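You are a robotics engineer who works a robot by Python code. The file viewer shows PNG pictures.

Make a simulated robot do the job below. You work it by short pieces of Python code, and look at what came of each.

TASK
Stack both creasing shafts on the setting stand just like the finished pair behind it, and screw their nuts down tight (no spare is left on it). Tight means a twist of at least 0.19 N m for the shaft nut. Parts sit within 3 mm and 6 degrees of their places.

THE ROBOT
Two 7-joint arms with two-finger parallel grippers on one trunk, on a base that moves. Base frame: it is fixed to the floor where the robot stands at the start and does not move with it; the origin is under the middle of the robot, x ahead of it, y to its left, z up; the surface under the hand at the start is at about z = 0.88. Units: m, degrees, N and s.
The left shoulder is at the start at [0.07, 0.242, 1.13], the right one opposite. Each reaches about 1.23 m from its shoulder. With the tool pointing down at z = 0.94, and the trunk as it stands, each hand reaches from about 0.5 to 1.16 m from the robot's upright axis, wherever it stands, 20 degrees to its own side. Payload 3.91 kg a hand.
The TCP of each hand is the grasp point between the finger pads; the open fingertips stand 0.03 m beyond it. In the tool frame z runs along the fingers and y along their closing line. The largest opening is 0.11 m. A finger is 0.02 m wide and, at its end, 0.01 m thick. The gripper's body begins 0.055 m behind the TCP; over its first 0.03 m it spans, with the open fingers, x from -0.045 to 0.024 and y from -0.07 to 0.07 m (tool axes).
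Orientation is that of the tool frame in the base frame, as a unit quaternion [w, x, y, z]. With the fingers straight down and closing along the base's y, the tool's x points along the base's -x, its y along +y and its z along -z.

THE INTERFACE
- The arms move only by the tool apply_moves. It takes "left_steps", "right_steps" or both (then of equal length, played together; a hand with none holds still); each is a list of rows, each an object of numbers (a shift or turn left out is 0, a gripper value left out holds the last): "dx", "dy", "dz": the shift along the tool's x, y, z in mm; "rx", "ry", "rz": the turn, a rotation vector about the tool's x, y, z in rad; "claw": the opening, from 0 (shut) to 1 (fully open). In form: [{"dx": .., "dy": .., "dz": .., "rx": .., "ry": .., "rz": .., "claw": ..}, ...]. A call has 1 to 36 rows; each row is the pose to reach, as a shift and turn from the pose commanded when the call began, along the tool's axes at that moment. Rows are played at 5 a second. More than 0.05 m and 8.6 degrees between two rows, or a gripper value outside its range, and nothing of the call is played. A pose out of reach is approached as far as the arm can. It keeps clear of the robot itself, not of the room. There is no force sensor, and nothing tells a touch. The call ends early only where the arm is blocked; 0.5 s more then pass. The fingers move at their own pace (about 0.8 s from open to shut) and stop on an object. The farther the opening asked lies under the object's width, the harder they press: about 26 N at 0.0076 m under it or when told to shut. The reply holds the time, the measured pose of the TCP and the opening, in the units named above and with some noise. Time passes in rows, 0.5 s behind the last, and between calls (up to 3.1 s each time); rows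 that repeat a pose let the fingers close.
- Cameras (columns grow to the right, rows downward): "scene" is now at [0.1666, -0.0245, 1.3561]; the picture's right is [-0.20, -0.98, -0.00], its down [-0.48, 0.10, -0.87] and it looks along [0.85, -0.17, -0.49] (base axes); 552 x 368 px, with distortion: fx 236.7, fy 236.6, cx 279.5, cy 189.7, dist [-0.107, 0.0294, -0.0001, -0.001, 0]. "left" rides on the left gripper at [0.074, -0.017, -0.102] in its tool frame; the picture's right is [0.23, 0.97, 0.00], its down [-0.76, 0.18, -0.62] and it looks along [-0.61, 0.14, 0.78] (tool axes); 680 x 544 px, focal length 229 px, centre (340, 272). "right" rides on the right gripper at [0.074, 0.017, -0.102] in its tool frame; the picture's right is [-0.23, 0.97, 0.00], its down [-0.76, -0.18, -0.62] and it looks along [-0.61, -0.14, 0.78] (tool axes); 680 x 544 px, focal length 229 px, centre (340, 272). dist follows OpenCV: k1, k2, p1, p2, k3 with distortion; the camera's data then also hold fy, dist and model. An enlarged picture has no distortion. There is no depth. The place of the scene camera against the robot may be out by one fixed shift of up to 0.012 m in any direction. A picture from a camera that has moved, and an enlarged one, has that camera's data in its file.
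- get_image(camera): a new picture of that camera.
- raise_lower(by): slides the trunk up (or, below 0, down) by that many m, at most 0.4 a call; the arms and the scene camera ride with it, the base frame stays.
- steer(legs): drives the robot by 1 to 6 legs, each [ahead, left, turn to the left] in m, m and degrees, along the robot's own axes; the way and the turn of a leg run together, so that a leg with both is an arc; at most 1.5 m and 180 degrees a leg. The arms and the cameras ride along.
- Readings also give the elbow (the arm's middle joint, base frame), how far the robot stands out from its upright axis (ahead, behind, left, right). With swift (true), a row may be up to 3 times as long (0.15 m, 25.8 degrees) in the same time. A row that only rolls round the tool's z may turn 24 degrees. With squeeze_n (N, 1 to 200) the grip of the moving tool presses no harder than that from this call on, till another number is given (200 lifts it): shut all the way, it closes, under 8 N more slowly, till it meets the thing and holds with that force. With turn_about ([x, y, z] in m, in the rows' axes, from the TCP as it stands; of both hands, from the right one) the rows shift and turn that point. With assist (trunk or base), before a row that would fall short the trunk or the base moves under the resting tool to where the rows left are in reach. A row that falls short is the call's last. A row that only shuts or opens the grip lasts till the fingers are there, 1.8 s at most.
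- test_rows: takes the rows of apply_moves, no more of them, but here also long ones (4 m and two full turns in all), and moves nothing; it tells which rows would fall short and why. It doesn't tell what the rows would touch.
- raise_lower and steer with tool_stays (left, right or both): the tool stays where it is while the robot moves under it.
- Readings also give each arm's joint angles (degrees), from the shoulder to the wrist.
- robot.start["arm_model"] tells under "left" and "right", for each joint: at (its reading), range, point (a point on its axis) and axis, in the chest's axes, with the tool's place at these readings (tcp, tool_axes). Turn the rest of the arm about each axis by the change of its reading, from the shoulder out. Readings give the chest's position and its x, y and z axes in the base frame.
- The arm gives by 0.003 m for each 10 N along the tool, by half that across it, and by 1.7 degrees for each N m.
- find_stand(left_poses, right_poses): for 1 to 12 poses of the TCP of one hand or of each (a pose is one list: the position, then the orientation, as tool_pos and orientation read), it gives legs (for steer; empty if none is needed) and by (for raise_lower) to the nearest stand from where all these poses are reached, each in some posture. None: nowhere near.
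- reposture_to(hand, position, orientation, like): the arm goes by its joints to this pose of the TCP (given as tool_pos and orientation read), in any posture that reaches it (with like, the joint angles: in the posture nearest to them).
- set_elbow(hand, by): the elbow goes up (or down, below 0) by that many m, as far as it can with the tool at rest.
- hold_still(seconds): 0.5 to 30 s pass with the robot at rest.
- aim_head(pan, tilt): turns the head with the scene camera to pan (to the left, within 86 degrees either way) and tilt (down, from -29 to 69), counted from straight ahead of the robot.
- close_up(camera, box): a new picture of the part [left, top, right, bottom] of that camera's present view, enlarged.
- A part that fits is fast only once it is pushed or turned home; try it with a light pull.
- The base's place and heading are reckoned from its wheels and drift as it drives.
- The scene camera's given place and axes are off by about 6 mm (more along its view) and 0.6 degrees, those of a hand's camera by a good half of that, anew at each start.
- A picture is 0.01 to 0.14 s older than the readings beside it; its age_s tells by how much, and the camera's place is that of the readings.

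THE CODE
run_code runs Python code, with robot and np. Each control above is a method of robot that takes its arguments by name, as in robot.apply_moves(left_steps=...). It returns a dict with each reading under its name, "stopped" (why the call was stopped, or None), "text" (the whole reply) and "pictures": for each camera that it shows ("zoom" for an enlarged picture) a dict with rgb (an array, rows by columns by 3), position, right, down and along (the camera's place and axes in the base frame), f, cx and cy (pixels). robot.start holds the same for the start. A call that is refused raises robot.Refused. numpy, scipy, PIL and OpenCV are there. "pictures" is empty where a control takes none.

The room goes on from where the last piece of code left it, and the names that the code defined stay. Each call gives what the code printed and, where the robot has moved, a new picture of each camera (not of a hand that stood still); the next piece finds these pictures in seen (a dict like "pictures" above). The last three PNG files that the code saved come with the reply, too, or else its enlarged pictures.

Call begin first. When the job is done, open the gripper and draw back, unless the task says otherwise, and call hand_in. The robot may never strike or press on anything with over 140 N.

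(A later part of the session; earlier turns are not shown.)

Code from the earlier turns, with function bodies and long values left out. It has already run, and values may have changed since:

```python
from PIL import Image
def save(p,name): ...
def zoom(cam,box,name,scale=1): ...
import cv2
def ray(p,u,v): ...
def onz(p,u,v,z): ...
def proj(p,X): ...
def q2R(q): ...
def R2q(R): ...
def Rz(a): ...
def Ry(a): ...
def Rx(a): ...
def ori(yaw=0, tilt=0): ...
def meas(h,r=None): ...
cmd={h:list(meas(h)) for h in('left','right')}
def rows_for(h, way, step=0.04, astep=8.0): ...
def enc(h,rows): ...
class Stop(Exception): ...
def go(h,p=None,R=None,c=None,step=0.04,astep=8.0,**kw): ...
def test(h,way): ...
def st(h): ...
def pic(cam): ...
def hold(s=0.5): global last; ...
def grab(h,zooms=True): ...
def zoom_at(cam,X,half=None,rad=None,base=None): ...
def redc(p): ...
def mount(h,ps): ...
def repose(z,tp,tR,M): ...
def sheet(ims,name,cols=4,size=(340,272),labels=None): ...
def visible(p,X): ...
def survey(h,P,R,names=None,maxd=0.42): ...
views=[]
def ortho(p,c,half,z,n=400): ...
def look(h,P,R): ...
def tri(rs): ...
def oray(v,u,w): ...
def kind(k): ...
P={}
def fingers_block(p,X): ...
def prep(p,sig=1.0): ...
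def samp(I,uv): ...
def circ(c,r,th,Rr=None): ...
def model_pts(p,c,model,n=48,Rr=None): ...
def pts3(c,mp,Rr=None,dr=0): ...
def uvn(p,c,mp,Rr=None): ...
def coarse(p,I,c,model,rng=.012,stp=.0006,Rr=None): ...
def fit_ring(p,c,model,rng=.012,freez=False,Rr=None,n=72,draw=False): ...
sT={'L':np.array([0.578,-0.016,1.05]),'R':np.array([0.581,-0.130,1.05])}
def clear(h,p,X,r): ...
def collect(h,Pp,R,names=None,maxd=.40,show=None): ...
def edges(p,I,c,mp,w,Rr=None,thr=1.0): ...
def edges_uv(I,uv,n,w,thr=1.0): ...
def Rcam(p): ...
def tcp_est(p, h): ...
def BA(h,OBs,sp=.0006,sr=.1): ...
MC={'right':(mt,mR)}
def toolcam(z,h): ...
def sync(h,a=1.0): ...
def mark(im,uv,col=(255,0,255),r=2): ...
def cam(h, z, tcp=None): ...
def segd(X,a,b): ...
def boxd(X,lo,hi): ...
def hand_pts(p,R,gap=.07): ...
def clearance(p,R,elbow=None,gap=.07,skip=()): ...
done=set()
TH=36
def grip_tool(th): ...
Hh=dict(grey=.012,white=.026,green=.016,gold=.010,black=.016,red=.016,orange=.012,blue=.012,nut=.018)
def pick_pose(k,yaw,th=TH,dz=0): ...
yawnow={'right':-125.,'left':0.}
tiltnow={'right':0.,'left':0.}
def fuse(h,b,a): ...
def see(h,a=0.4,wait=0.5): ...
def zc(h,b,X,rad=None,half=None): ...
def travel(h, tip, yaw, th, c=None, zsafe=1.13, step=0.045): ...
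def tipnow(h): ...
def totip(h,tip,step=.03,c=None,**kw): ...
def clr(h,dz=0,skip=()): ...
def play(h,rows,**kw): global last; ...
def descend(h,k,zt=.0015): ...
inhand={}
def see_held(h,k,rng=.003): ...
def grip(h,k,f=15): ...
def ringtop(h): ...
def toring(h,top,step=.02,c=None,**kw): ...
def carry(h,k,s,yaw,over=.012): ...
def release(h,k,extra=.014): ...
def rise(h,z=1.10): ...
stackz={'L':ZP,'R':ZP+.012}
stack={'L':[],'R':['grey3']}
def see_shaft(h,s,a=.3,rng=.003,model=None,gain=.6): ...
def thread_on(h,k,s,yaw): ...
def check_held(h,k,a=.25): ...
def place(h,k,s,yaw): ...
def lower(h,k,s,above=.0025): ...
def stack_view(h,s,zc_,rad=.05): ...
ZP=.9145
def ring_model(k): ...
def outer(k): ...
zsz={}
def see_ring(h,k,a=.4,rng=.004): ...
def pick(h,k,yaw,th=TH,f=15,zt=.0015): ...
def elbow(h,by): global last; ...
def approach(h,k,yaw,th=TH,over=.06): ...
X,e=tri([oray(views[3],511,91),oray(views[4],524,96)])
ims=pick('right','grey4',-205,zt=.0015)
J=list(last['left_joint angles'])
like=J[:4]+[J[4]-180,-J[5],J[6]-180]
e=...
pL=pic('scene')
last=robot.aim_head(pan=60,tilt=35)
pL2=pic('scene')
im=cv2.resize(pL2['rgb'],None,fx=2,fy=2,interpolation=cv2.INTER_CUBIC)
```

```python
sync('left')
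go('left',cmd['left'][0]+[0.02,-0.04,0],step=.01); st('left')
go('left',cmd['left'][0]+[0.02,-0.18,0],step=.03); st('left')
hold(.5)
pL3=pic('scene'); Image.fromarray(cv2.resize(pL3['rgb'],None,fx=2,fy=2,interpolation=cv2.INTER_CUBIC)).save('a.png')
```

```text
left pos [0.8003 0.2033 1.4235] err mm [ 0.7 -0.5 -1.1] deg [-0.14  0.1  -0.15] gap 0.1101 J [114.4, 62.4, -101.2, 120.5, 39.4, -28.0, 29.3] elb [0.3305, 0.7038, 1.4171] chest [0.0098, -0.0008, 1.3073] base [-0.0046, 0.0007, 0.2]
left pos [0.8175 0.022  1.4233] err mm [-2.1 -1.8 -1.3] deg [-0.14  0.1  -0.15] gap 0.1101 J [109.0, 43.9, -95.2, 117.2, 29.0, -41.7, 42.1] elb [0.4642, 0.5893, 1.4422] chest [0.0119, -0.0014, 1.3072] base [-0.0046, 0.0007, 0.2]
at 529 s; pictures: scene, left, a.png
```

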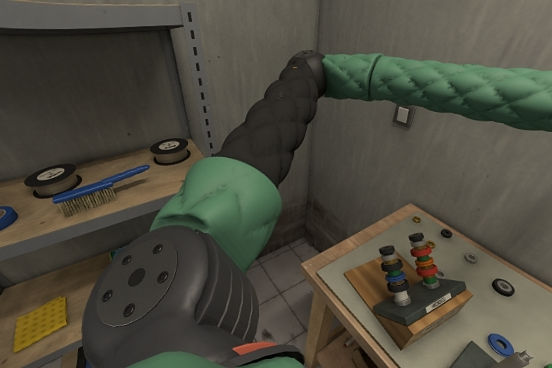

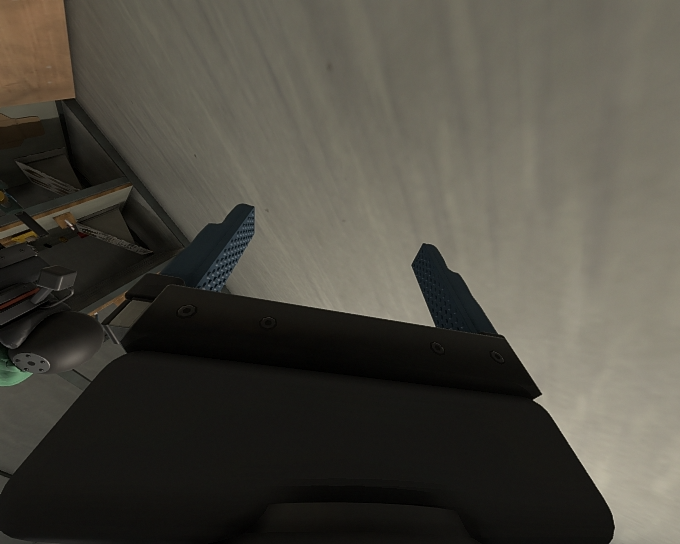

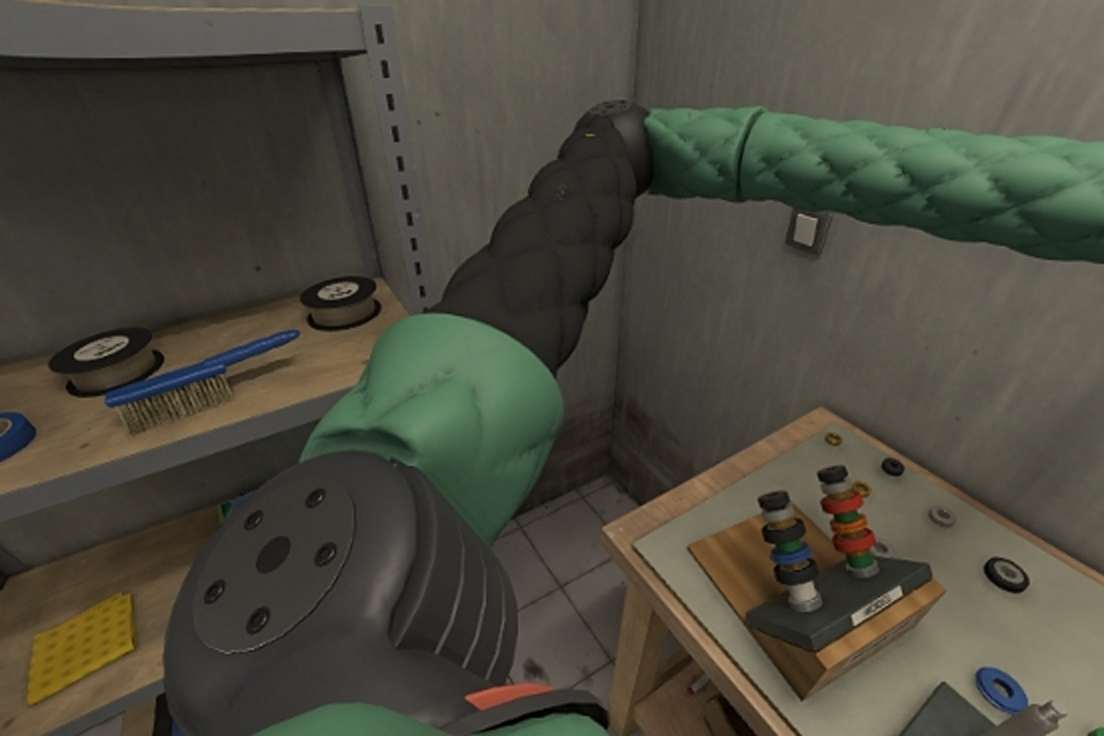

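```python
last=robot.aim_head(pan=-3,tilt=40)
sync('left'); go('left',[0.76,-0.04,1.42],step=.03); st('left')
J=list(last['left_joint angles']); like=J[:4]+[-65,99,-20]
try:
    last=robot.reposture_to(hand='left',position=[0.70,-0.02,1.33],orientation=R2q(ori(90,0)),like=like); print(last['stopped'])
except robot.Refused as e: print('refused',e)
see('left',1.0); st('left'); print(last['left_orientation'])
```

```text
left pos [ 0.76   -0.0346  1.4217] err mm [0.  5.4 1.7] deg [ 0.  0. -0.] gap 0.1101 J [109.1, 39.5, -93.5, 122.5, 27.0, -51.0, 46.8] elb [0.4859, 0.5589, 1.4475] chest [0.0114, -0.0028, 1.3059] base [-0.0046, 0.0007, 0.2]
None
left pos [ 0.7003 -0.0208  1.3289] err mm [ 0.43 -0.95 -0.55] deg [-0.    0.09  0.03] gap 0.1101 J [109.9, 27.5, -90.3, 103.4, -71.3, 94.2, -13.3] elb [0.5358, 0.4568, 1.4772] chest [0.0128, -0.0022, 1.3064] base [-0.0046, 0.0007, 0.2]
[0.0, 0.708, -0.706, -0.001]
at 537 s; pictures: scene, left
```

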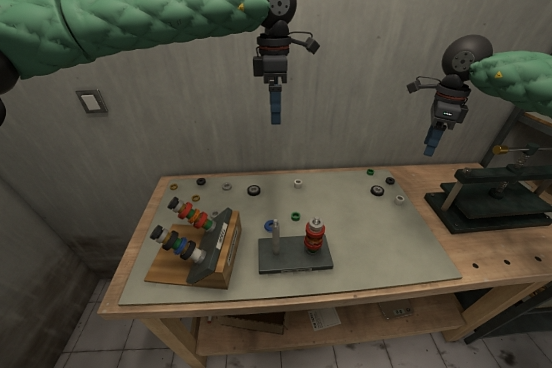

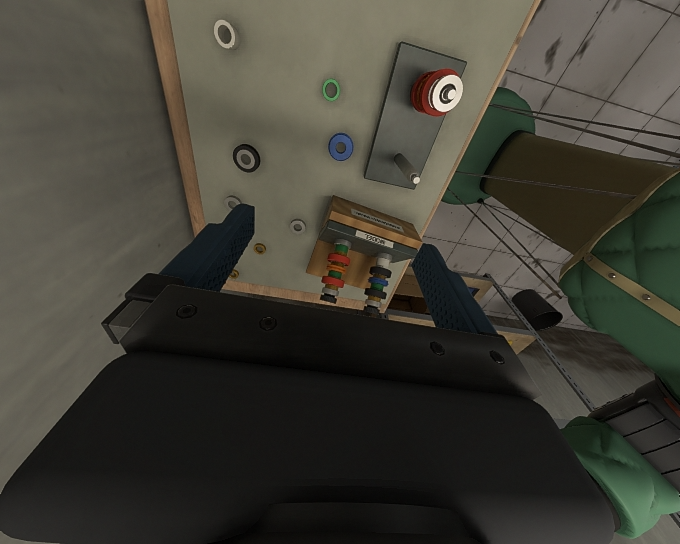

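```python
yawnow['left']=90.; tiltnow['left']=0.
def shelf_gap(e): # elbow surface to the shelf's outline
    return float(np.hypot(max(e[0]-.32,0),max(.775-e[1],0))-.06)
_play=play
def play(h,rows,**kw):
    global last
    if h!='left': return _play(h,rows,**kw)
    i=0
    while i<len(rows):
        g=shelf_gap(last['left_elbow'])
        if g<.075:
            print('elbow near shelf',last['left_elbow'],round(g,3),'-> raising'); last=robot.set_elbow(hand='left',by=.10); g=shelf_gap(last['left_elbow']); print(last['left_elbow'],last['stopped'])
            if g<.05: raise Stop('elbow near shelf')
        # rows whose wrist travel stays under the gap
        w0=cmd[h][0]+cmd[h][1]@[0,0,-.19]; n=1
        while i+n<len(rows) and np.linalg.norm(rows[i+n][0]+rows[i+n][1]@[0,0,-.19]-w0)<max(g-.02,.03)*1.1: n+=1
        r=_play(h,rows[i:i+n],**kw); i+=n
    return r
ims=pick('left','grey1',105); sheet(ims,'b.png',3,(453,362))
```

```text
clear [(72, 'wall'), (78, 'mf'), (84, 'black1')]
grey1 seen [0.9206 0.1786 0.905 ] z by size 0.9010 {'sc': 6.24, 'ok': 1.0, 'med': 0.198} 0.02 tip-ring [ 0.7  0.6 50.2] e [0.4 1.2 2.6]
clear at grip [(29, 'nut1'), (47, 'gold4'), (63, 'mf')]
left pos [0.9191 0.191  0.9851] err mm [0.73 0.59 0.13] deg [-0.08  0.04  0.1 ] gap 0.0623 J [76.4, 43.6, -85.9, 83.1, -74.5, 55.0, -44.7] elb [0.4769, 0.5899, 1.2075] chest [0.0124, -0.0023, 1.3048] base [-0.0046, 0.0007, 0.2]
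grey1 seen [0.9213 0.1795 0.905 ] z by size 0.9030 {'sc': 6.32, 'ok': 1.0, 'med': 0.184} 0.023 tip-ring [ 0.  -1.4  6.9] e [ 1.4 -0.8 -2.2]
grey1 seen [0.922  0.1797 0.905 ] z by size 0.9032 {'sc': 6.32, 'ok': 1.0, 'med': 0.181} 0.023 tip-ring [ -1.3  -0.6 -10.8] e [-1.5 -1.1 -0.6]
grey1 seen [0.9218 0.1792 0.905 ] z by size 0.9031 {'sc': 6.32, 'ok': 1.0, 'med': 0.189} 0.022 tip-ring [  0.    0.2 -12.1] e [-0.  -0.8 -0.3]
grey1 held: top centre vs tip mm [-0.04 -0.85 10.24] moved [-0.02 -0.67 -1.88] {'sc': 6.14, 'ok': 1.0, 'med': 0.028} gap 0.0369
grey1 held: top centre vs tip mm [-0.03 -0.84 10.22] moved [ 0.01  0.   -0.01] {'sc': 6.14, 'ok': 1.0, 'med': 0.024} gap 0.0369
at 550 s; pictures: scene, left, b.png
```

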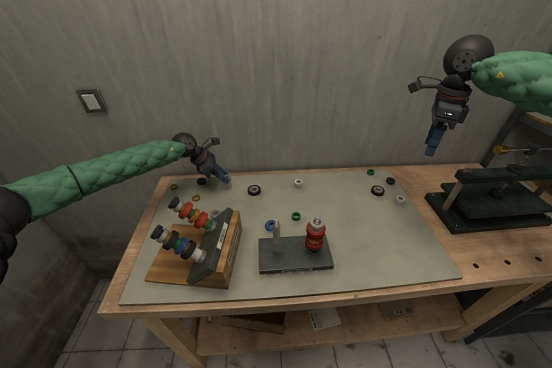

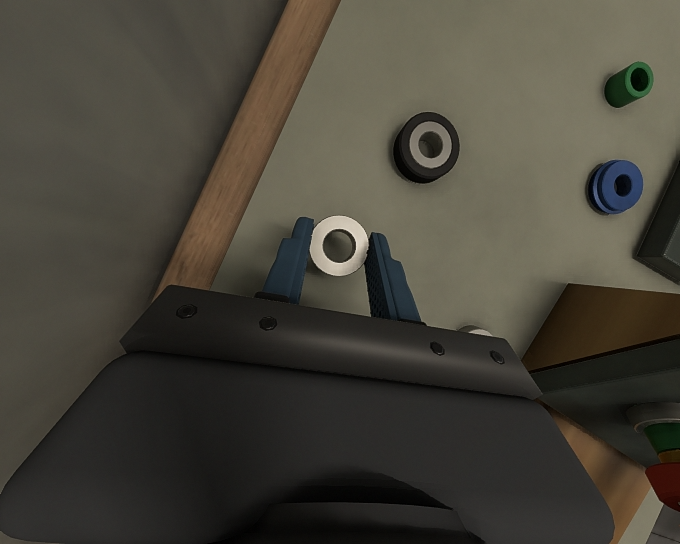

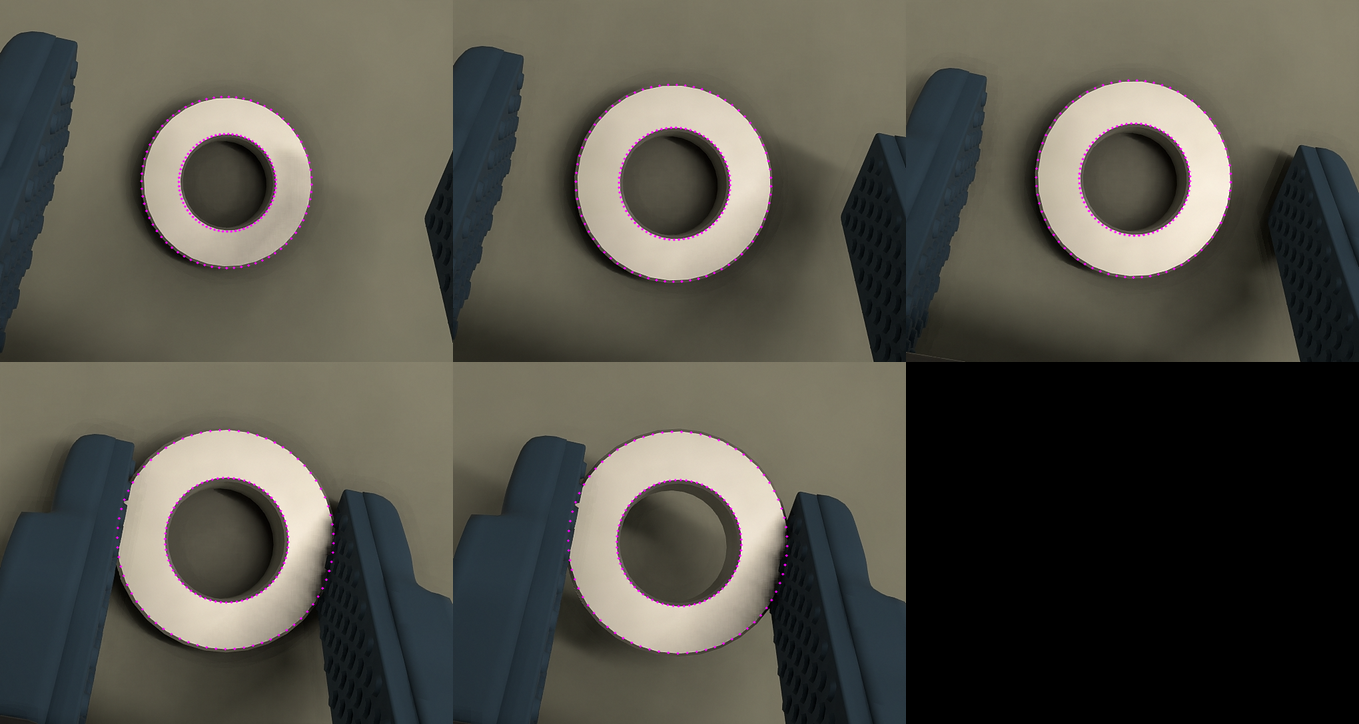

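```python
travel('left',[0.78,0.0,1.13],130,TH); st('left')
ims=thread_on('left','grey1','L',160); print(clr('left',-.135,skip=('L','grey1'))); sheet(ims,'a.png',3,(500,400))
```

```text
left pos [0.7771 0.0102 1.162 ] err mm [4.46 1.43 2.15] deg [ 0.01  0.05 -0.55] gap 0.0369 J [90.6, 40.2, -89.6, 112.5, -104.8, 57.3, 26.3] elb [0.5064, 0.567, 1.318] chest [0.0126, -0.0038, 1.3104] base [-0.0046, 0.0007, 0.2]
grey1 held: top centre vs tip mm [ 0.61 -0.5  10.12] moved [-0.06  0.02 -0.1 ] {'sc': 6.2, 'ok': 1.0, 'med': 0.026} gap 0.0369
left pos [ 0.5592 -0.0117  1.1015] err mm [-2.37 -1.44 -1.43] deg [ 0.18 -0.09  0.17] gap 0.0369 J [86.7, 34.7, -95.1, 139.1, -133.6, 85.1, 87.2] elb [0.5348, 0.5182, 1.2853] chest [0.0104, -0.0037, 1.3151] base [-0.0046, 0.0007, 0.2]
shaft L d [2.   0.82] zsize 1.0602 {'sc': 6.32, 'ok': 1.0, 'med': 0.055} ringtop-tip [-3.84 -2.13 20.96] 
shaft L d [-0.09 -1.09] zsize 1.0603 {'sc': 6.32, 'ok': 1.0, 'med': 0.057} ringtop-tip [ 0.66  1.82 12.51] 
shaft L d [-0.24 -0.07] zsize 1.0600 {'sc': 6.32, 'ok': 1.0, 'med': 0.066} ringtop-tip [0.6  0.56 4.91] 
shaft L d [-0.4  0.3] zsize 1.0604 {'sc': 6.32, 'ok': 1.0, 'med': 0.059} ringtop-tip [ 0.82 -0.17 -2.18] 
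[(-2, 'mn'), (2, 'plate'), (10, 'model')]
at 562 s; pictures: scene, left, a.png
```

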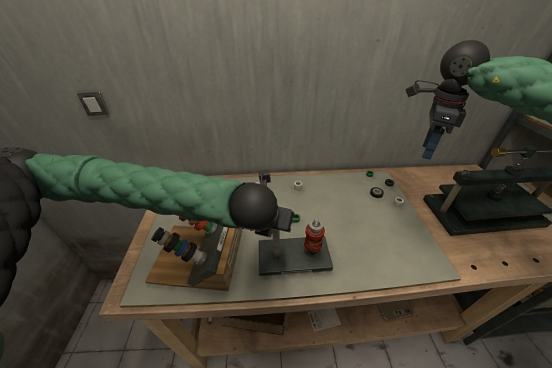

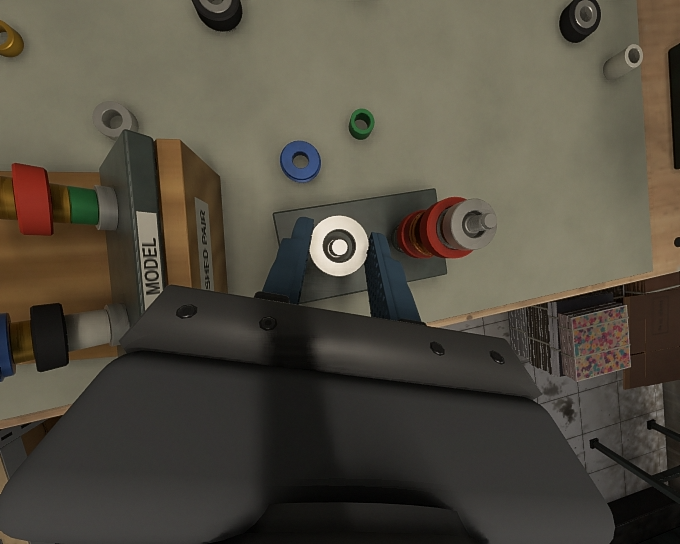

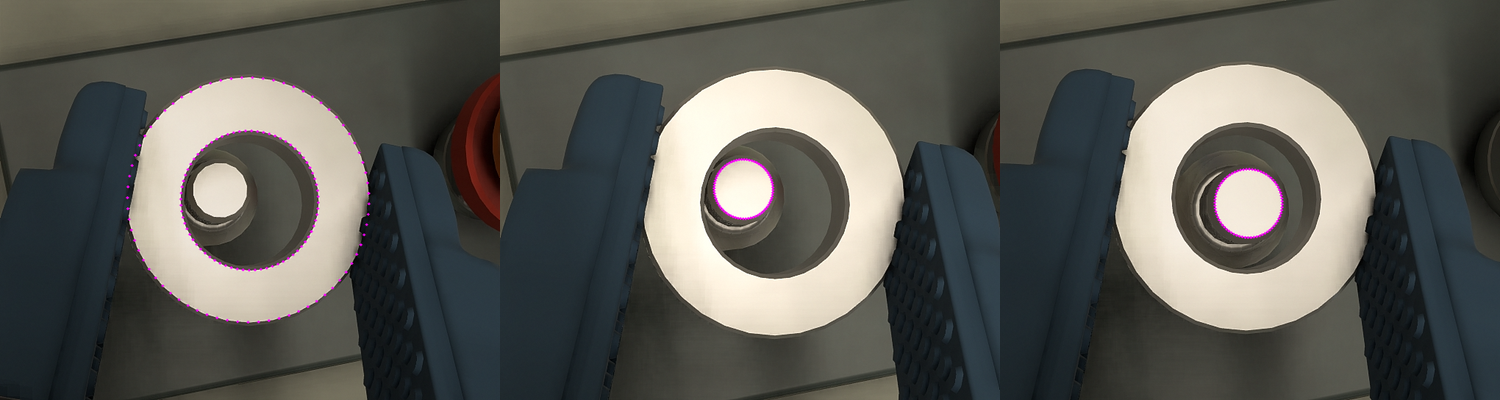

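```python
h='left'
toring(h,sT['L']+[0,0,.05],step=.015)
MC['left']=(MC['left'][0]+.0012*grip_tool(TH)[1],MC['left'][1]); inhand[h]=inhand[h]+.0012*grip_tool(TH)[1]
travel(h,np.r_[sT['L'][:2],1.12],170,TH,zsafe=1.12)
elbow(h,.20)
def clr(h,dz=0,skip=()):
    return clearance(cmd[h][0]+[0,0,dz],cmd[h][1],np.array(last[h+'_elbow'])+[0,0,dz*1.0],gap=last[h+'_finger_gap'],skip=skip)
print(clr(h,.922-tipnow(h)[2],skip=('L','grey1','plate')))
```

```text
left pos [ 0.5626 -0.0121  1.1502] err mm [0.06 0.18 0.52] deg [-0.01 -0.    0.03] gap 0.0369 J [114.3, 27.5, -113.8, 138.7, -122.1, 74.4, 108.9] elb [0.5242, 0.4623, 1.5047] chest [0.0112, -0.0036, 1.3149] base [-0.0046, 0.0007, 0.2]
[(21, 'model'), (22, 'R'), (40, 'model2')]
at 566 s; pictures: scene, left
```

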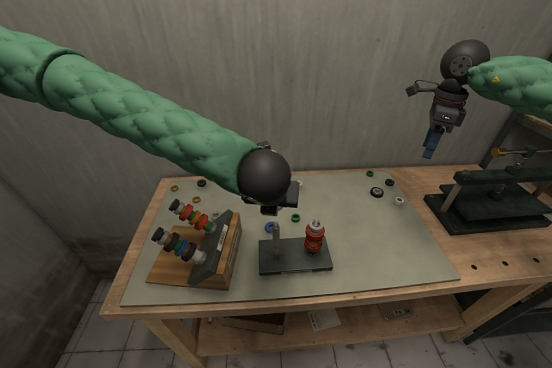

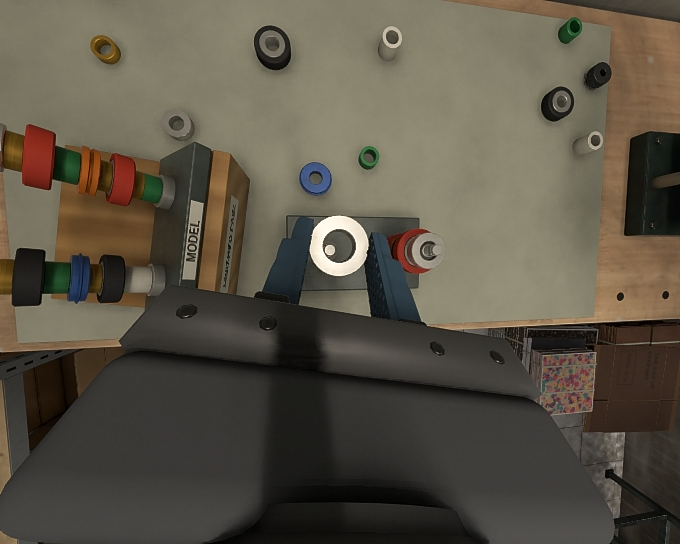

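```python
def lower(h,k,s,above=.0025):
    H=Hh[kind(k)]; zt=stackz[s]+above; ims=[]
    if tiltnow[h]==0: zt=max(zt,sT[s][2]+.005-.085-(tipnow(h)[2]-(ringtop(h)[2]-H)))
    else: zt=max(zt,ZP+.006)
    z0=sT[s][2]-.029
    zs_=list(np.linspace(z0,zt,int(np.ceil((z0-zt)/.025))+1)) if z0>zt+.003 else [zt]
    for i,z in enumerate(zs_):
        cl_=clr(h,z+H-ringtop(h)[2],skip=(s,k,'plate'))
        if cl_[0][0]<8: st(h); raise Stop('tight '+str(cl_))
        toring(h,np.r_[sT[s][:2],z+H],step=.004 if i==0 or z==zt else .007)
        if i==0:
            im,d,e,c=check_held(h,k)
            if np.linalg.norm(d)>2.5 or e[2]>5: sheet([im],'a.png',1,(680,544)); raise Stop('resistance')
        elif i<len(zs_)-1: see_shaft(h,s,.15,.002,gain=.6)
    b=see(h,.2); ims.append(zc(h,b,ringtop(h),rad=.05)['rgb']); print('e',(b['e']*1000).round(1),'gap',last[h+'_finger_gap'],clr(h,0,skip=(s,k,'plate')),last[h+'_elbow'])
    release(h,k); ims.append(zc(h,b,ringtop(h),rad=.05)['rgb'])
    rise(h); done.add(k); stackz[s]+=H; stack[s].append(k)
    ims.append(zoom_at('scene',sT[s]-[0,0,.075],half=46)['rgb']); return ims
place('left','grey1','L',170)
```

```text
grey1 held: top centre vs tip mm [ 0.68 -0.36 11.33] moved [-0.  0.  0.] {'sc': 6.2, 'ok': 1.0, 'med': 0.025} gap 0.0369
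left pos [ 0.5625 -0.0122  1.103 ] err mm [ 0.51 -0.36  0.27] deg [-0.03  0.06 -0.1 ] gap 0.0369 J [110.3, 26.7, -116.7, 138.4, -128.1, 74.3, 110.9] elb [0.5422, 0.4547, 1.471] chest [0.0105, -0.0036, 1.3145] base [-0.0046, 0.0007, 0.2]
shaft L d [ 0.86 -0.21] zsize 1.0597 {'sc': 6.32, 'ok': 1.0, 'med': 0.068} ringtop-tip [-1.05 -0.13 22.56] 
shaft L d [0.3  0.35] zsize 1.0603 {'sc': 6.32, 'ok': 1.0, 'med': 0.058} ringtop-tip [-0.31 -0.24 13.25] 
shaft L d [-0.71 -0.39] zsize 1.0602 {'sc': 6.32, 'ok': 1.0, 'med': 0.062} ringtop-tip [1.3  0.89 5.16] 
shaft L d [0.58 1.16] zsize 1.0603 {'sc': 6.32, 'ok': 1.0, 'med': 0.065} ringtop-tip [-0.36 -1.06 -1.6 ] 
  bottom z 1.0328 e [ 0.2  0.5 -0.6] shift [ 0.   -0.03 -0.17] {'sc': 6.21, 'ok': 1.0, 'med': 0.023} 0.0369
shaft L d [0.69 0.44] zsize 1.0610 {'sc': 6.32, 'ok': 1.0, 'med': 0.049} ringtop-tip [ -0.45  -0.54 -39.52] 
shaft L d [ 0.15 -0.19] zsize 1.0618 {'sc': 6.32, 'ok': 1.0, 'med': 0.031} ringtop-tip [ -0.06   0.28 -62.18] 
shaft L d [ 0.1  -0.27] zsize 1.0618 {'sc': 6.32, 'ok': 1.0, 'med': 0.03} ringtop-tip [  0.08   0.39 -84.69] 
shaft L d [0.22 0.19] zsize 1.0612 {'sc': 6.32, 'ok': 1.0, 'med': 0.104} ringtop-tip [  -0.18   -0.12 -107.22] 
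e [0.5 0.2 0.9] gap 0.0369 [(20, 'model'), (23, 'R'), (39, 'model2')] [0.579, 0.4276, 1.3553]
at 586 s; pictures: scene, left, a.png
```

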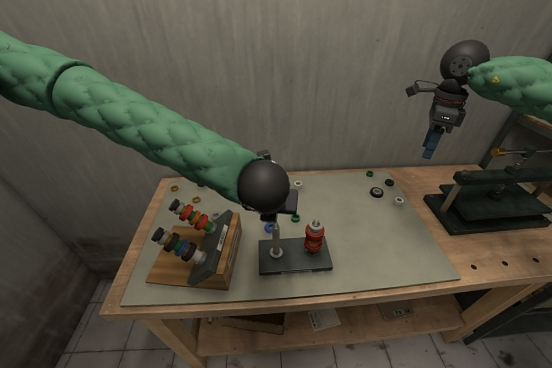

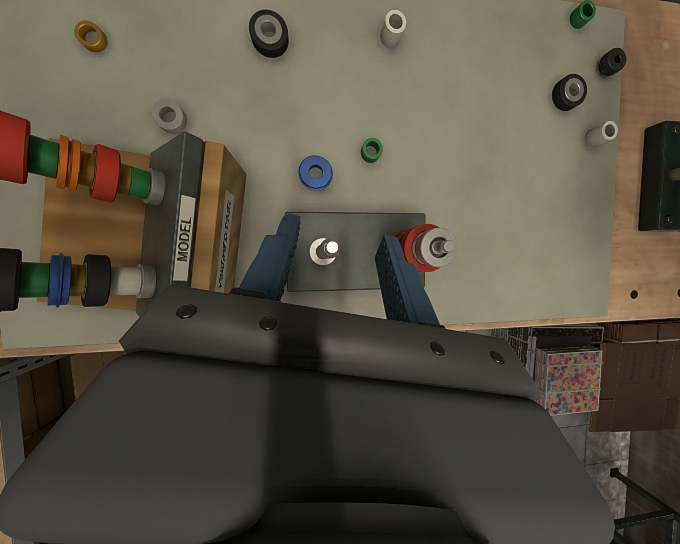

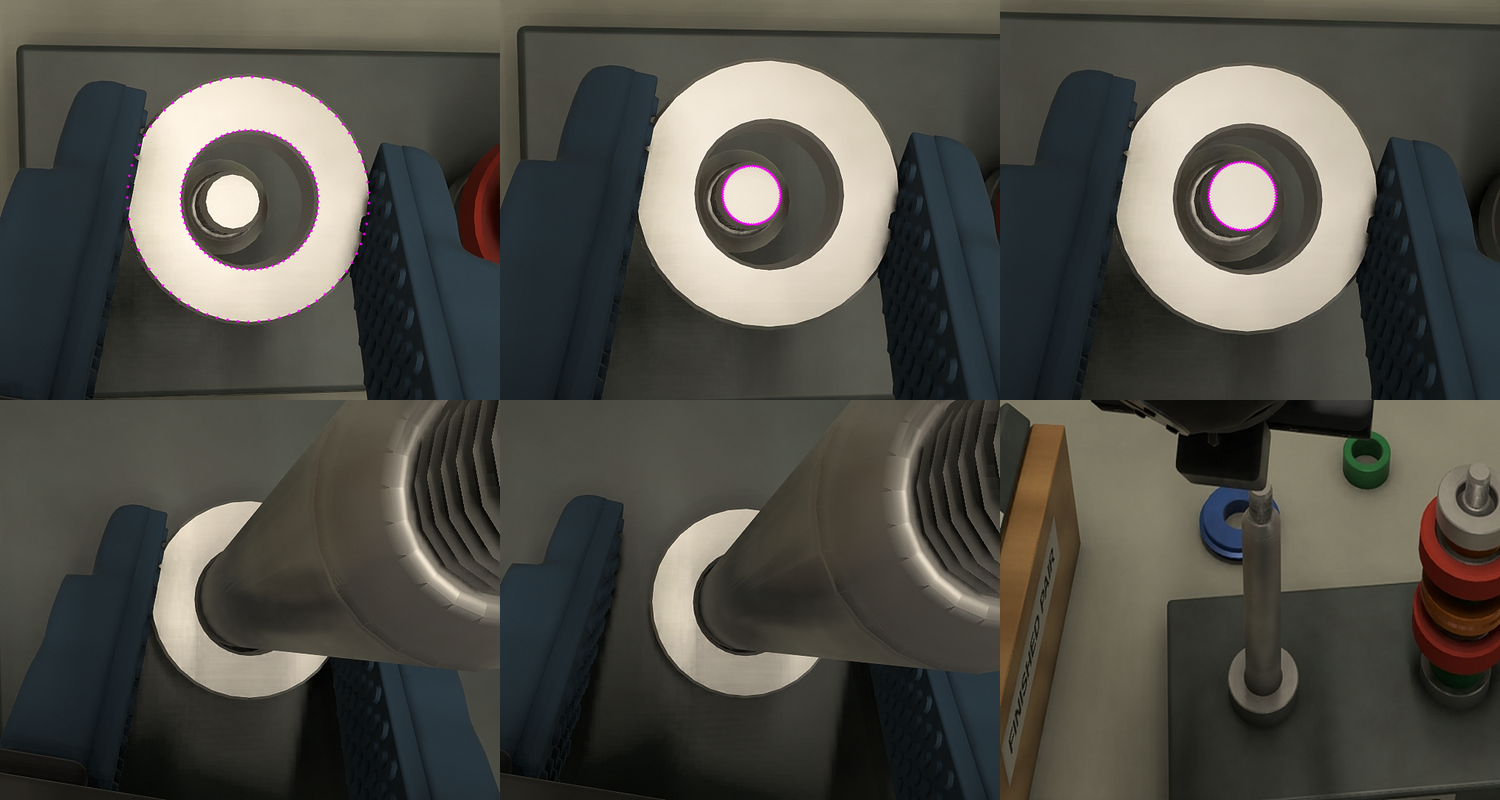

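```python
def placeL(k,yaw=170,via=True):
    h='left'
    if via: travel(h,[0.76,0.0,1.13],(yawnow[h]+yaw)/2,tiltnow[h])
    travel(h,np.r_[sT['L'][:2],1.12],yaw,tiltnow[h],zsafe=1.12)
    if last['left_elbow'][2]<1.46: elbow(h,1.50-last['left_elbow'][2])
    place(h,k,'L',yaw)
ims=pick('left','white1',140,zt=.004); sheet(ims,'b.png',5,(300,240))
placeL('white1')
```

```text
clear [(78, 'mf'), (98, 'model'), (103, 'mn')]
white1 seen [ 0.9125 -0.1182  0.919 ] z by size 0.9228 {'sc': 5.46, 'ok': 1.0, 'med': 0.227} 0.185 tip-ring [ 1.5 -0.6 34. ] e [ 0.8 -1.6 -0.1]
clear at grip [(64, 'model'), (78, 'mf'), (79, 'black1')]
left pos [ 0.9057 -0.1122  0.9828] err mm [ 0.5  -0.68  0.  ] deg [-0.01 -0.04  0.03] gap 0.0536 J [96.3, 16.6, -117.9, 86.8, -111.1, 34.6, 46.9] elb [0.5952, 0.3651, 1.3503] chest [0.0139, -0.0061, 1.3141] base [-0.0046, 0.0007, 0.2]
white1 seen [ 0.9132 -0.1179  0.919 ] z by size 0.9203 {'sc': 5.84, 'ok': 1.0, 'med': 0.176} 0.169 tip-ring [-1.2 -1.1 -6.1] e [-0.9 -1.4 -0.1]
white1 seen [ 0.9142 -0.1179  0.919 ] z by size 0.9183 {'sc': 6.02, 'ok': 1.0, 'med': 0.177} 0.192 tip-ring [ -1.1  -0.4 -21.9] e [-0.4 -0.8  0.3]
white1 held: top centre vs tip mm [ 0.52 -1.18 18.73] moved [-0.59 -1.55 -3.17] {'sc': 5.34, 'ok': 1.0, 'med': 0.223} gap 0.0291
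white1 held: top centre vs tip mm [ 0.51 -1.26 17.77] moved [-0.   -0.06 -0.96] {'sc': 5.82, 'ok': 1.0, 'med': 0.201} gap 0.0291
white1 held: top centre vs tip mm [ 0.99 -0.86 17.04] moved [-0.07 -0.   -0.73] {'sc': 6.15, 'ok': 1.0, 'med': 0.249} gap 0.0291
left pos [ 0.5615 -0.0097  1.1096] err mm [ 0.12  1.05 -0.22] deg [-0.01 -0.13 -0.06] gap 0.0291 J [111.0, 26.7, -116.7, 138.7, -127.6, 74.3, 110.9] elb [0.5394, 0.4574, 1.4789] chest [0.0118, -0.0042, 1.3139] base [-0.0046, 0.0007, 0.2]
shaft L d [1.41 0.1 ] zsize 1.0605 {'sc': 6.32, 'ok': 1.0, 'med': 0.05} ringtop-tip [-1.99  1.2  34.8 ] 
shaft L d [0.01 0.47] zsize 1.0612 {'sc': 6.32, 'ok': 1.0, 'med': 0.027} ringtop-tip [ 0.13 -0.27 27.03] 
shaft L d [0.2  0.27] zsize 1.0611 {'sc': 6.32, 'ok': 1.0, 'med': 0.036} ringtop-tip [ 0.08 -0.23 18.71] 
shaft L d [0.12 0.79] zsize 1.0602 {'sc': 6.32, 'ok': 1.0, 'med': 0.057} ringtop-tip [ 0.58 -0.6  12.14] 
  bottom z 1.0329 e [ 1.1 -1.1 -0.5] shift [0.12 0.63 4.64] {'sc': 5.6, 'ok': 1.0, 'med': 0.173} 0.0291
Traceback (most recent call last):
  File "code59", line 9, in <module>
    placeL('white1')
    ~~~~~~^^^^^^^^^^
  File "code59", line 7, in placeL
    place(h,k,'L',yaw)
    ~~~~~^^^^^^^^^^^^^
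  File "code39", line 40, in place
    ims=thread_on(h,k,s,yaw); ims+=lower(h,k,s); sheet(ims,'a.png',3,(500,400))
                                   ~~~~~^^^^^^^
  File "code58", line 14, in lower
    if np.linalg.norm(d)>2.5 or e[2]>5: sheet([im],'a.png',1,(680,544)); raise Stop('resistance')
                                                                         ^^^^^^^^^^^^^^^^^^^^^^^^
Stop: resistance
at 610 s; pictures: scene, left, b.png, a.png
```

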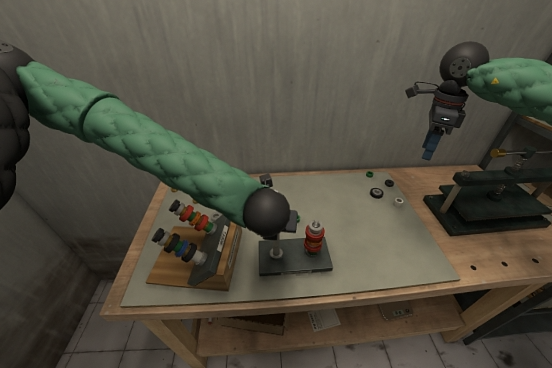

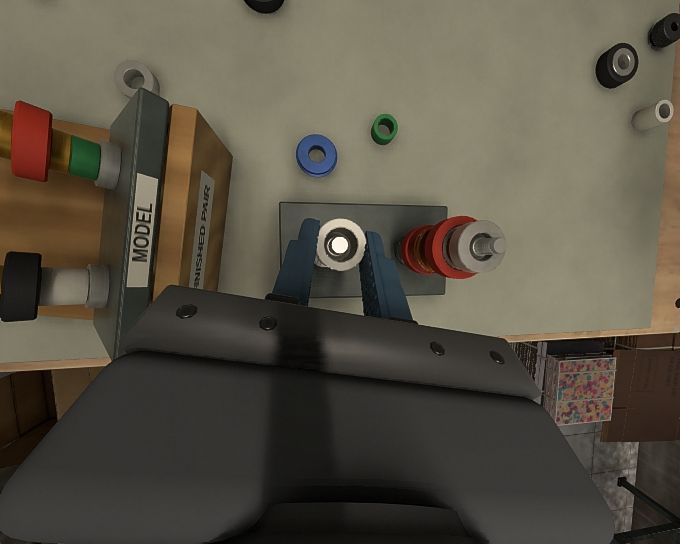

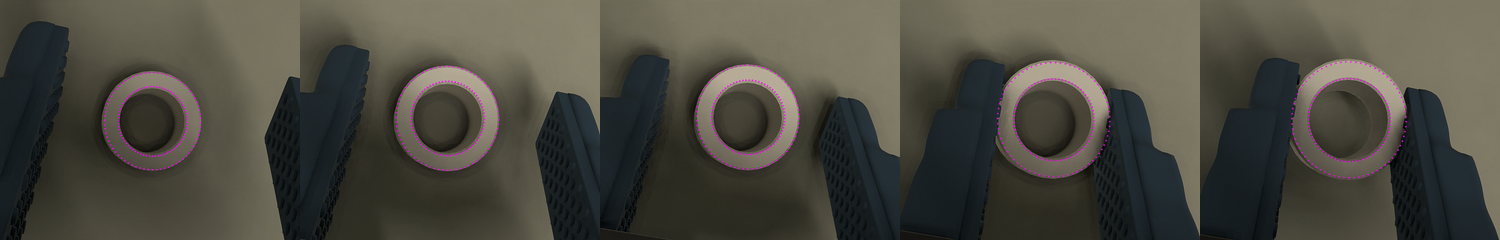

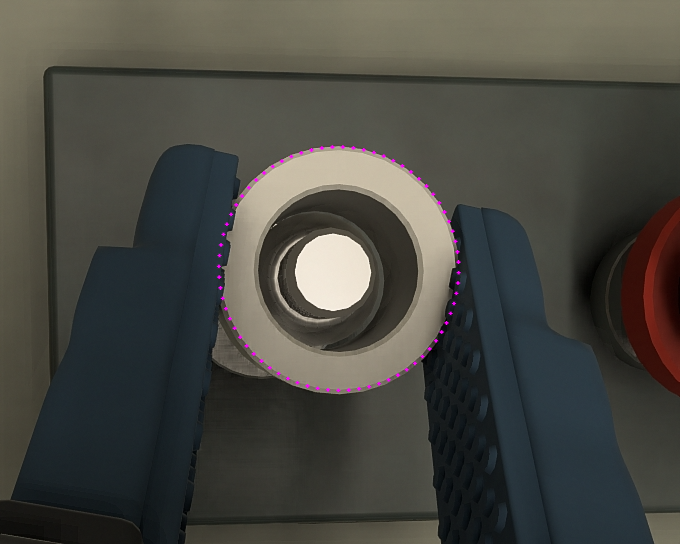

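```python
_rm=ring_model
def ring_model(k):
    if kind(k)=='white': return [(.016,-.0005,'far'),(.0106,-.0005,'all')]
    return _rm(k)
def outer(k): return ring_model(k) if kind(k)=='white' else ring_model(k)[:1]
inhand['left']=inhand['left']+.0045*grip_tool(TH)[1]
im=see_held('left','white1',rng=.001); im2,off,g=see_shaft('left','L'); sheet([im,im2],'b.png',2,(680,544))
```

```text
white1 held: top centre vs tip mm [ 1.22 -0.52 18.62] moved [ 0.14  0.33 -2.92] {'sc': 6.09, 'ok': 1.0, 'med': 0.062} gap 0.0291
shaft L d [0.4  0.71] zsize 1.0612 {'sc': 6.32, 'ok': 1.0, 'med': 0.035} ringtop-tip [ 0.38 -1.08 -1.76]
at 611 s; pictures: scene, b.png
```

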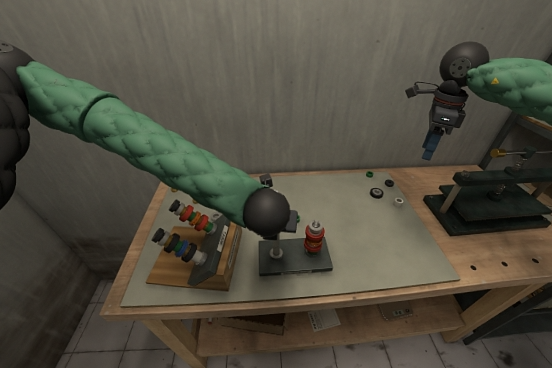

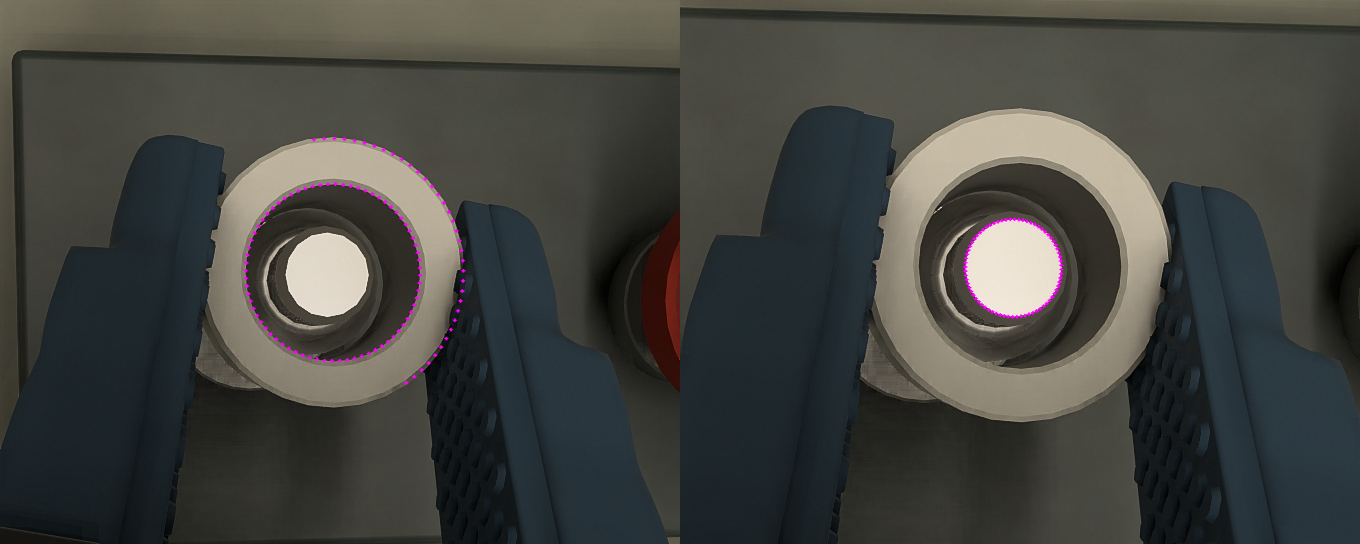

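```python
inhand['left']=inhand['left']+.001*grip_tool(TH)[1]
ims=lower('left','white1','L'); sheet(ims,'a.png',3,(500,400))
```

```text
bottom z 1.0328 e [ 1.2 -1.3 -0.7] shift [ 0.04 -0.01 -1.05] {'sc': 6.3, 'ok': 1.0, 'med': 0.068} 0.0291
shaft L d [0.66 0.46] zsize 1.0611 {'sc': 6.32, 'ok': 1.0, 'med': 0.046} ringtop-tip [ -0.47  -0.41 -23.78] 
shaft L d [0.68 0.33] zsize 1.0610 {'sc': 6.32, 'ok': 1.0, 'med': 0.056} ringtop-tip [ -0.61  -0.3  -44.66] 
shaft L d [ 0.62 -0.25] zsize 1.0615 {'sc': 6.32, 'ok': 1.0, 'med': 0.037} ringtop-tip [ -0.53   0.28 -65.53] 
shaft L d [0.26 1.14] zsize 1.0612 {'sc': 6.32, 'ok': 1.0, 'med': 0.081} ringtop-tip [ -0.19  -1.11 -86.37] 
e [1.3 1.1 1.5] gap 0.0291 [(20, 'model'), (23, 'R'), (50, 'model2')] [0.5761, 0.4277, 1.3696]
at 624 s; pictures: scene, left, a.png
```

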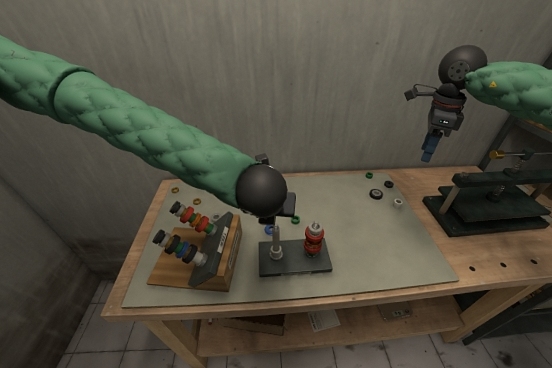

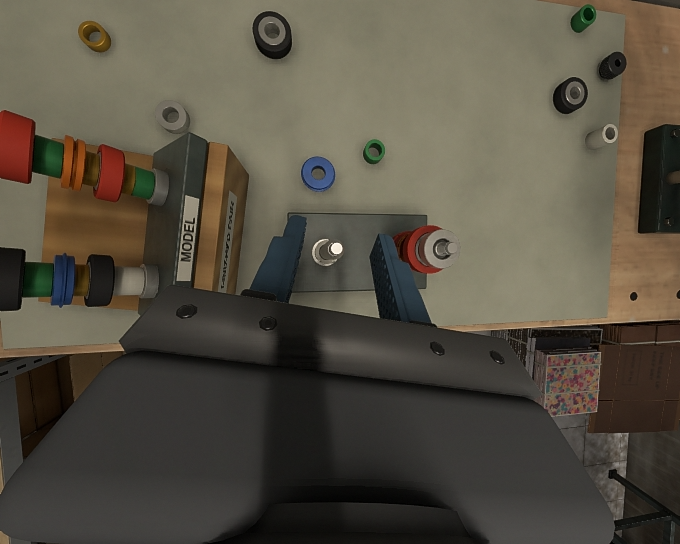

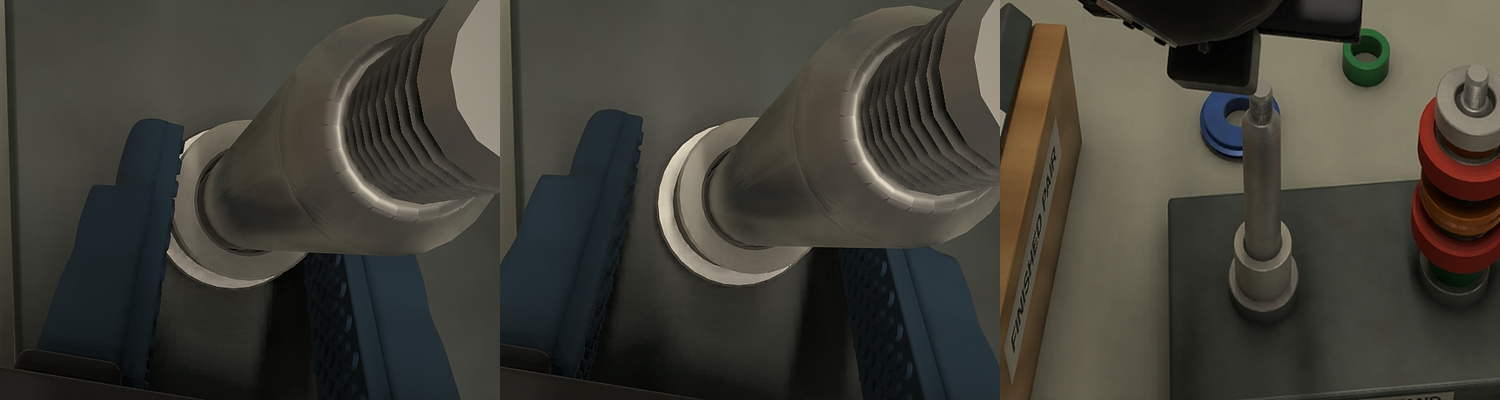

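```python
_see_ring=see_ring
def see_ring(h,k,a=.4,rng=.004):
    im=_see_ring(h,k,a,rng)
    if h=='left' and zsz[k]!=0: zsz[k]+=.0007
    return im
ims=pick('left','black1',110,f=20,zt=.002); sheet(ims,'b.png',5,(300,240))
placeL('black1')
```

```text
clear [(44, 'mf'), (72, 'model'), (92, 'model2')]
black1 seen [0.8874 0.0639 0.909 ] z by size 0.9074 {'sc': 6.32, 'ok': 1.0, 'med': 0.11} 0.018 tip-ring [-2.3  3.6 42.8] e [-1.8  2.9 -1.6]
clear at grip [(25, 'mf'), (62, 'model'), (66, 'model2')]
left pos [0.8818 0.0782 0.9816] err mm [ 0.55 -0.22  0.02] deg [-0.06  0.05  0.04] gap 0.0737 J [91.8, 36.5, -112.9, 90.3, -71.1, 34.0, -28.3] elb [0.5237, 0.5353, 1.3294] chest [0.0143, -0.0032, 1.3265] base [-0.0046, 0.0007, 0.2]
black1 seen [0.8868 0.0648 0.909 ] z by size 0.9077 {'sc': 6.32, 'ok': 1.0, 'med': 0.111} 0.022 tip-ring [ 0.8 -1.4  3.9] e [ 0.3 -1.2 -0.2]
black1 seen [0.8871 0.0651 0.909 ] z by size 0.9076 {'sc': 6.32, 'ok': 1.0, 'med': 0.136} 0.018 tip-ring [  0.3  -0.5 -13.5] e [ 1.4 -0.4  1.3]
black1 seen [0.8869 0.0654 0.909 ] z by size 0.9073 {'sc': 6.32, 'ok': 1.0, 'med': 0.163} 0.021 tip-ring [  0.4  -0.6 -14.2] e [ 0.5 -0.5  0.9]
black1 held: top centre vs tip mm [-0.23 -0.03 12.15] moved [ 0.17 -0.63 -2.07] {'sc': 6.32, 'ok': 1.0, 'med': 0.017} gap 0.0523
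black1 held: top centre vs tip mm [-0.21 -0.04 12.15] moved [0.01 0.   0.  ] {'sc': 6.32, 'ok': 1.0, 'med': 0.019} gap 0.0523
black1 held: top centre vs tip mm [-0.17 -0.2  11.94] moved [-0.1   0.01 -0.21] {'sc': 6.32, 'ok': 1.0, 'med': 0.019} gap 0.0523
left pos [ 0.5648 -0.0112  1.1046] err mm [ 1.58  0.52 -0.76] deg [-0.05 -0.12  0.06] gap 0.0523 J [113.7, 24.5, -120.6, 138.0, -128.2, 71.1, 113.9] elb [0.5383, 0.436, 1.5081] chest [0.0111, -0.0043, 1.3188] base [-0.0046, 0.0007, 0.2]
shaft L d [-0.17  0.37] zsize 1.0614 {'sc': 6.32, 'ok': 1.0, 'med': 0.028} ringtop-tip [ 1.11  0.27 25.05] 
shaft L d [0.52 1.3 ] zsize 1.0606 {'sc': 6.32, 'ok': 1.0, 'med': 0.04} ringtop-tip [-0.77 -1.74 17.49] 
shaft L d [1.25 0.2 ] zsize 1.0606 {'sc': 6.32, 'ok': 1.0, 'med': 0.056} ringtop-tip [-1.54 -0.29  8.63] 
shaft L d [ 0.67 -0.14] zsize 1.0612 {'sc': 6.32, 'ok': 1.0, 'med': 0.036} ringtop-tip [-0.73  0.25  2.12] 
  bottom z 1.0327 e [ 0.7  0.8 -1.1] shift [ 0.02 -0.01 -0.07] {'sc': 6.32, 'ok': 1.0, 'med': 0.021} 0.0523
shaft L d [0.76 0.5 ] zsize 1.0596 {'sc': 6.29, 'ok': 1.0, 'med': 0.106} ringtop-tip [ -0.68  -0.35 -32.33] 
shaft L d [-0.82  0.8 ] zsize 1.0598 {'sc': 6.32, 'ok': 1.0, 'med': 0.119} ringtop-tip [  1.12  -0.82 -51.76] 
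shaft L d [0.18 0.4 ] zsize 1.0600 {'sc': 6.32, 'ok': 1.0, 'med': 0.123} ringtop-tip [ -0.08  -0.37 -71.46] 
e [ 0.2  0.3 -0. ] gap 0.052 [(22, 'R'), (26, 'model'), (70, 'model2')] [0.5757, 0.4117, 1.4146]
at 664 s; pictures: scene, left, b.png, a.png
```

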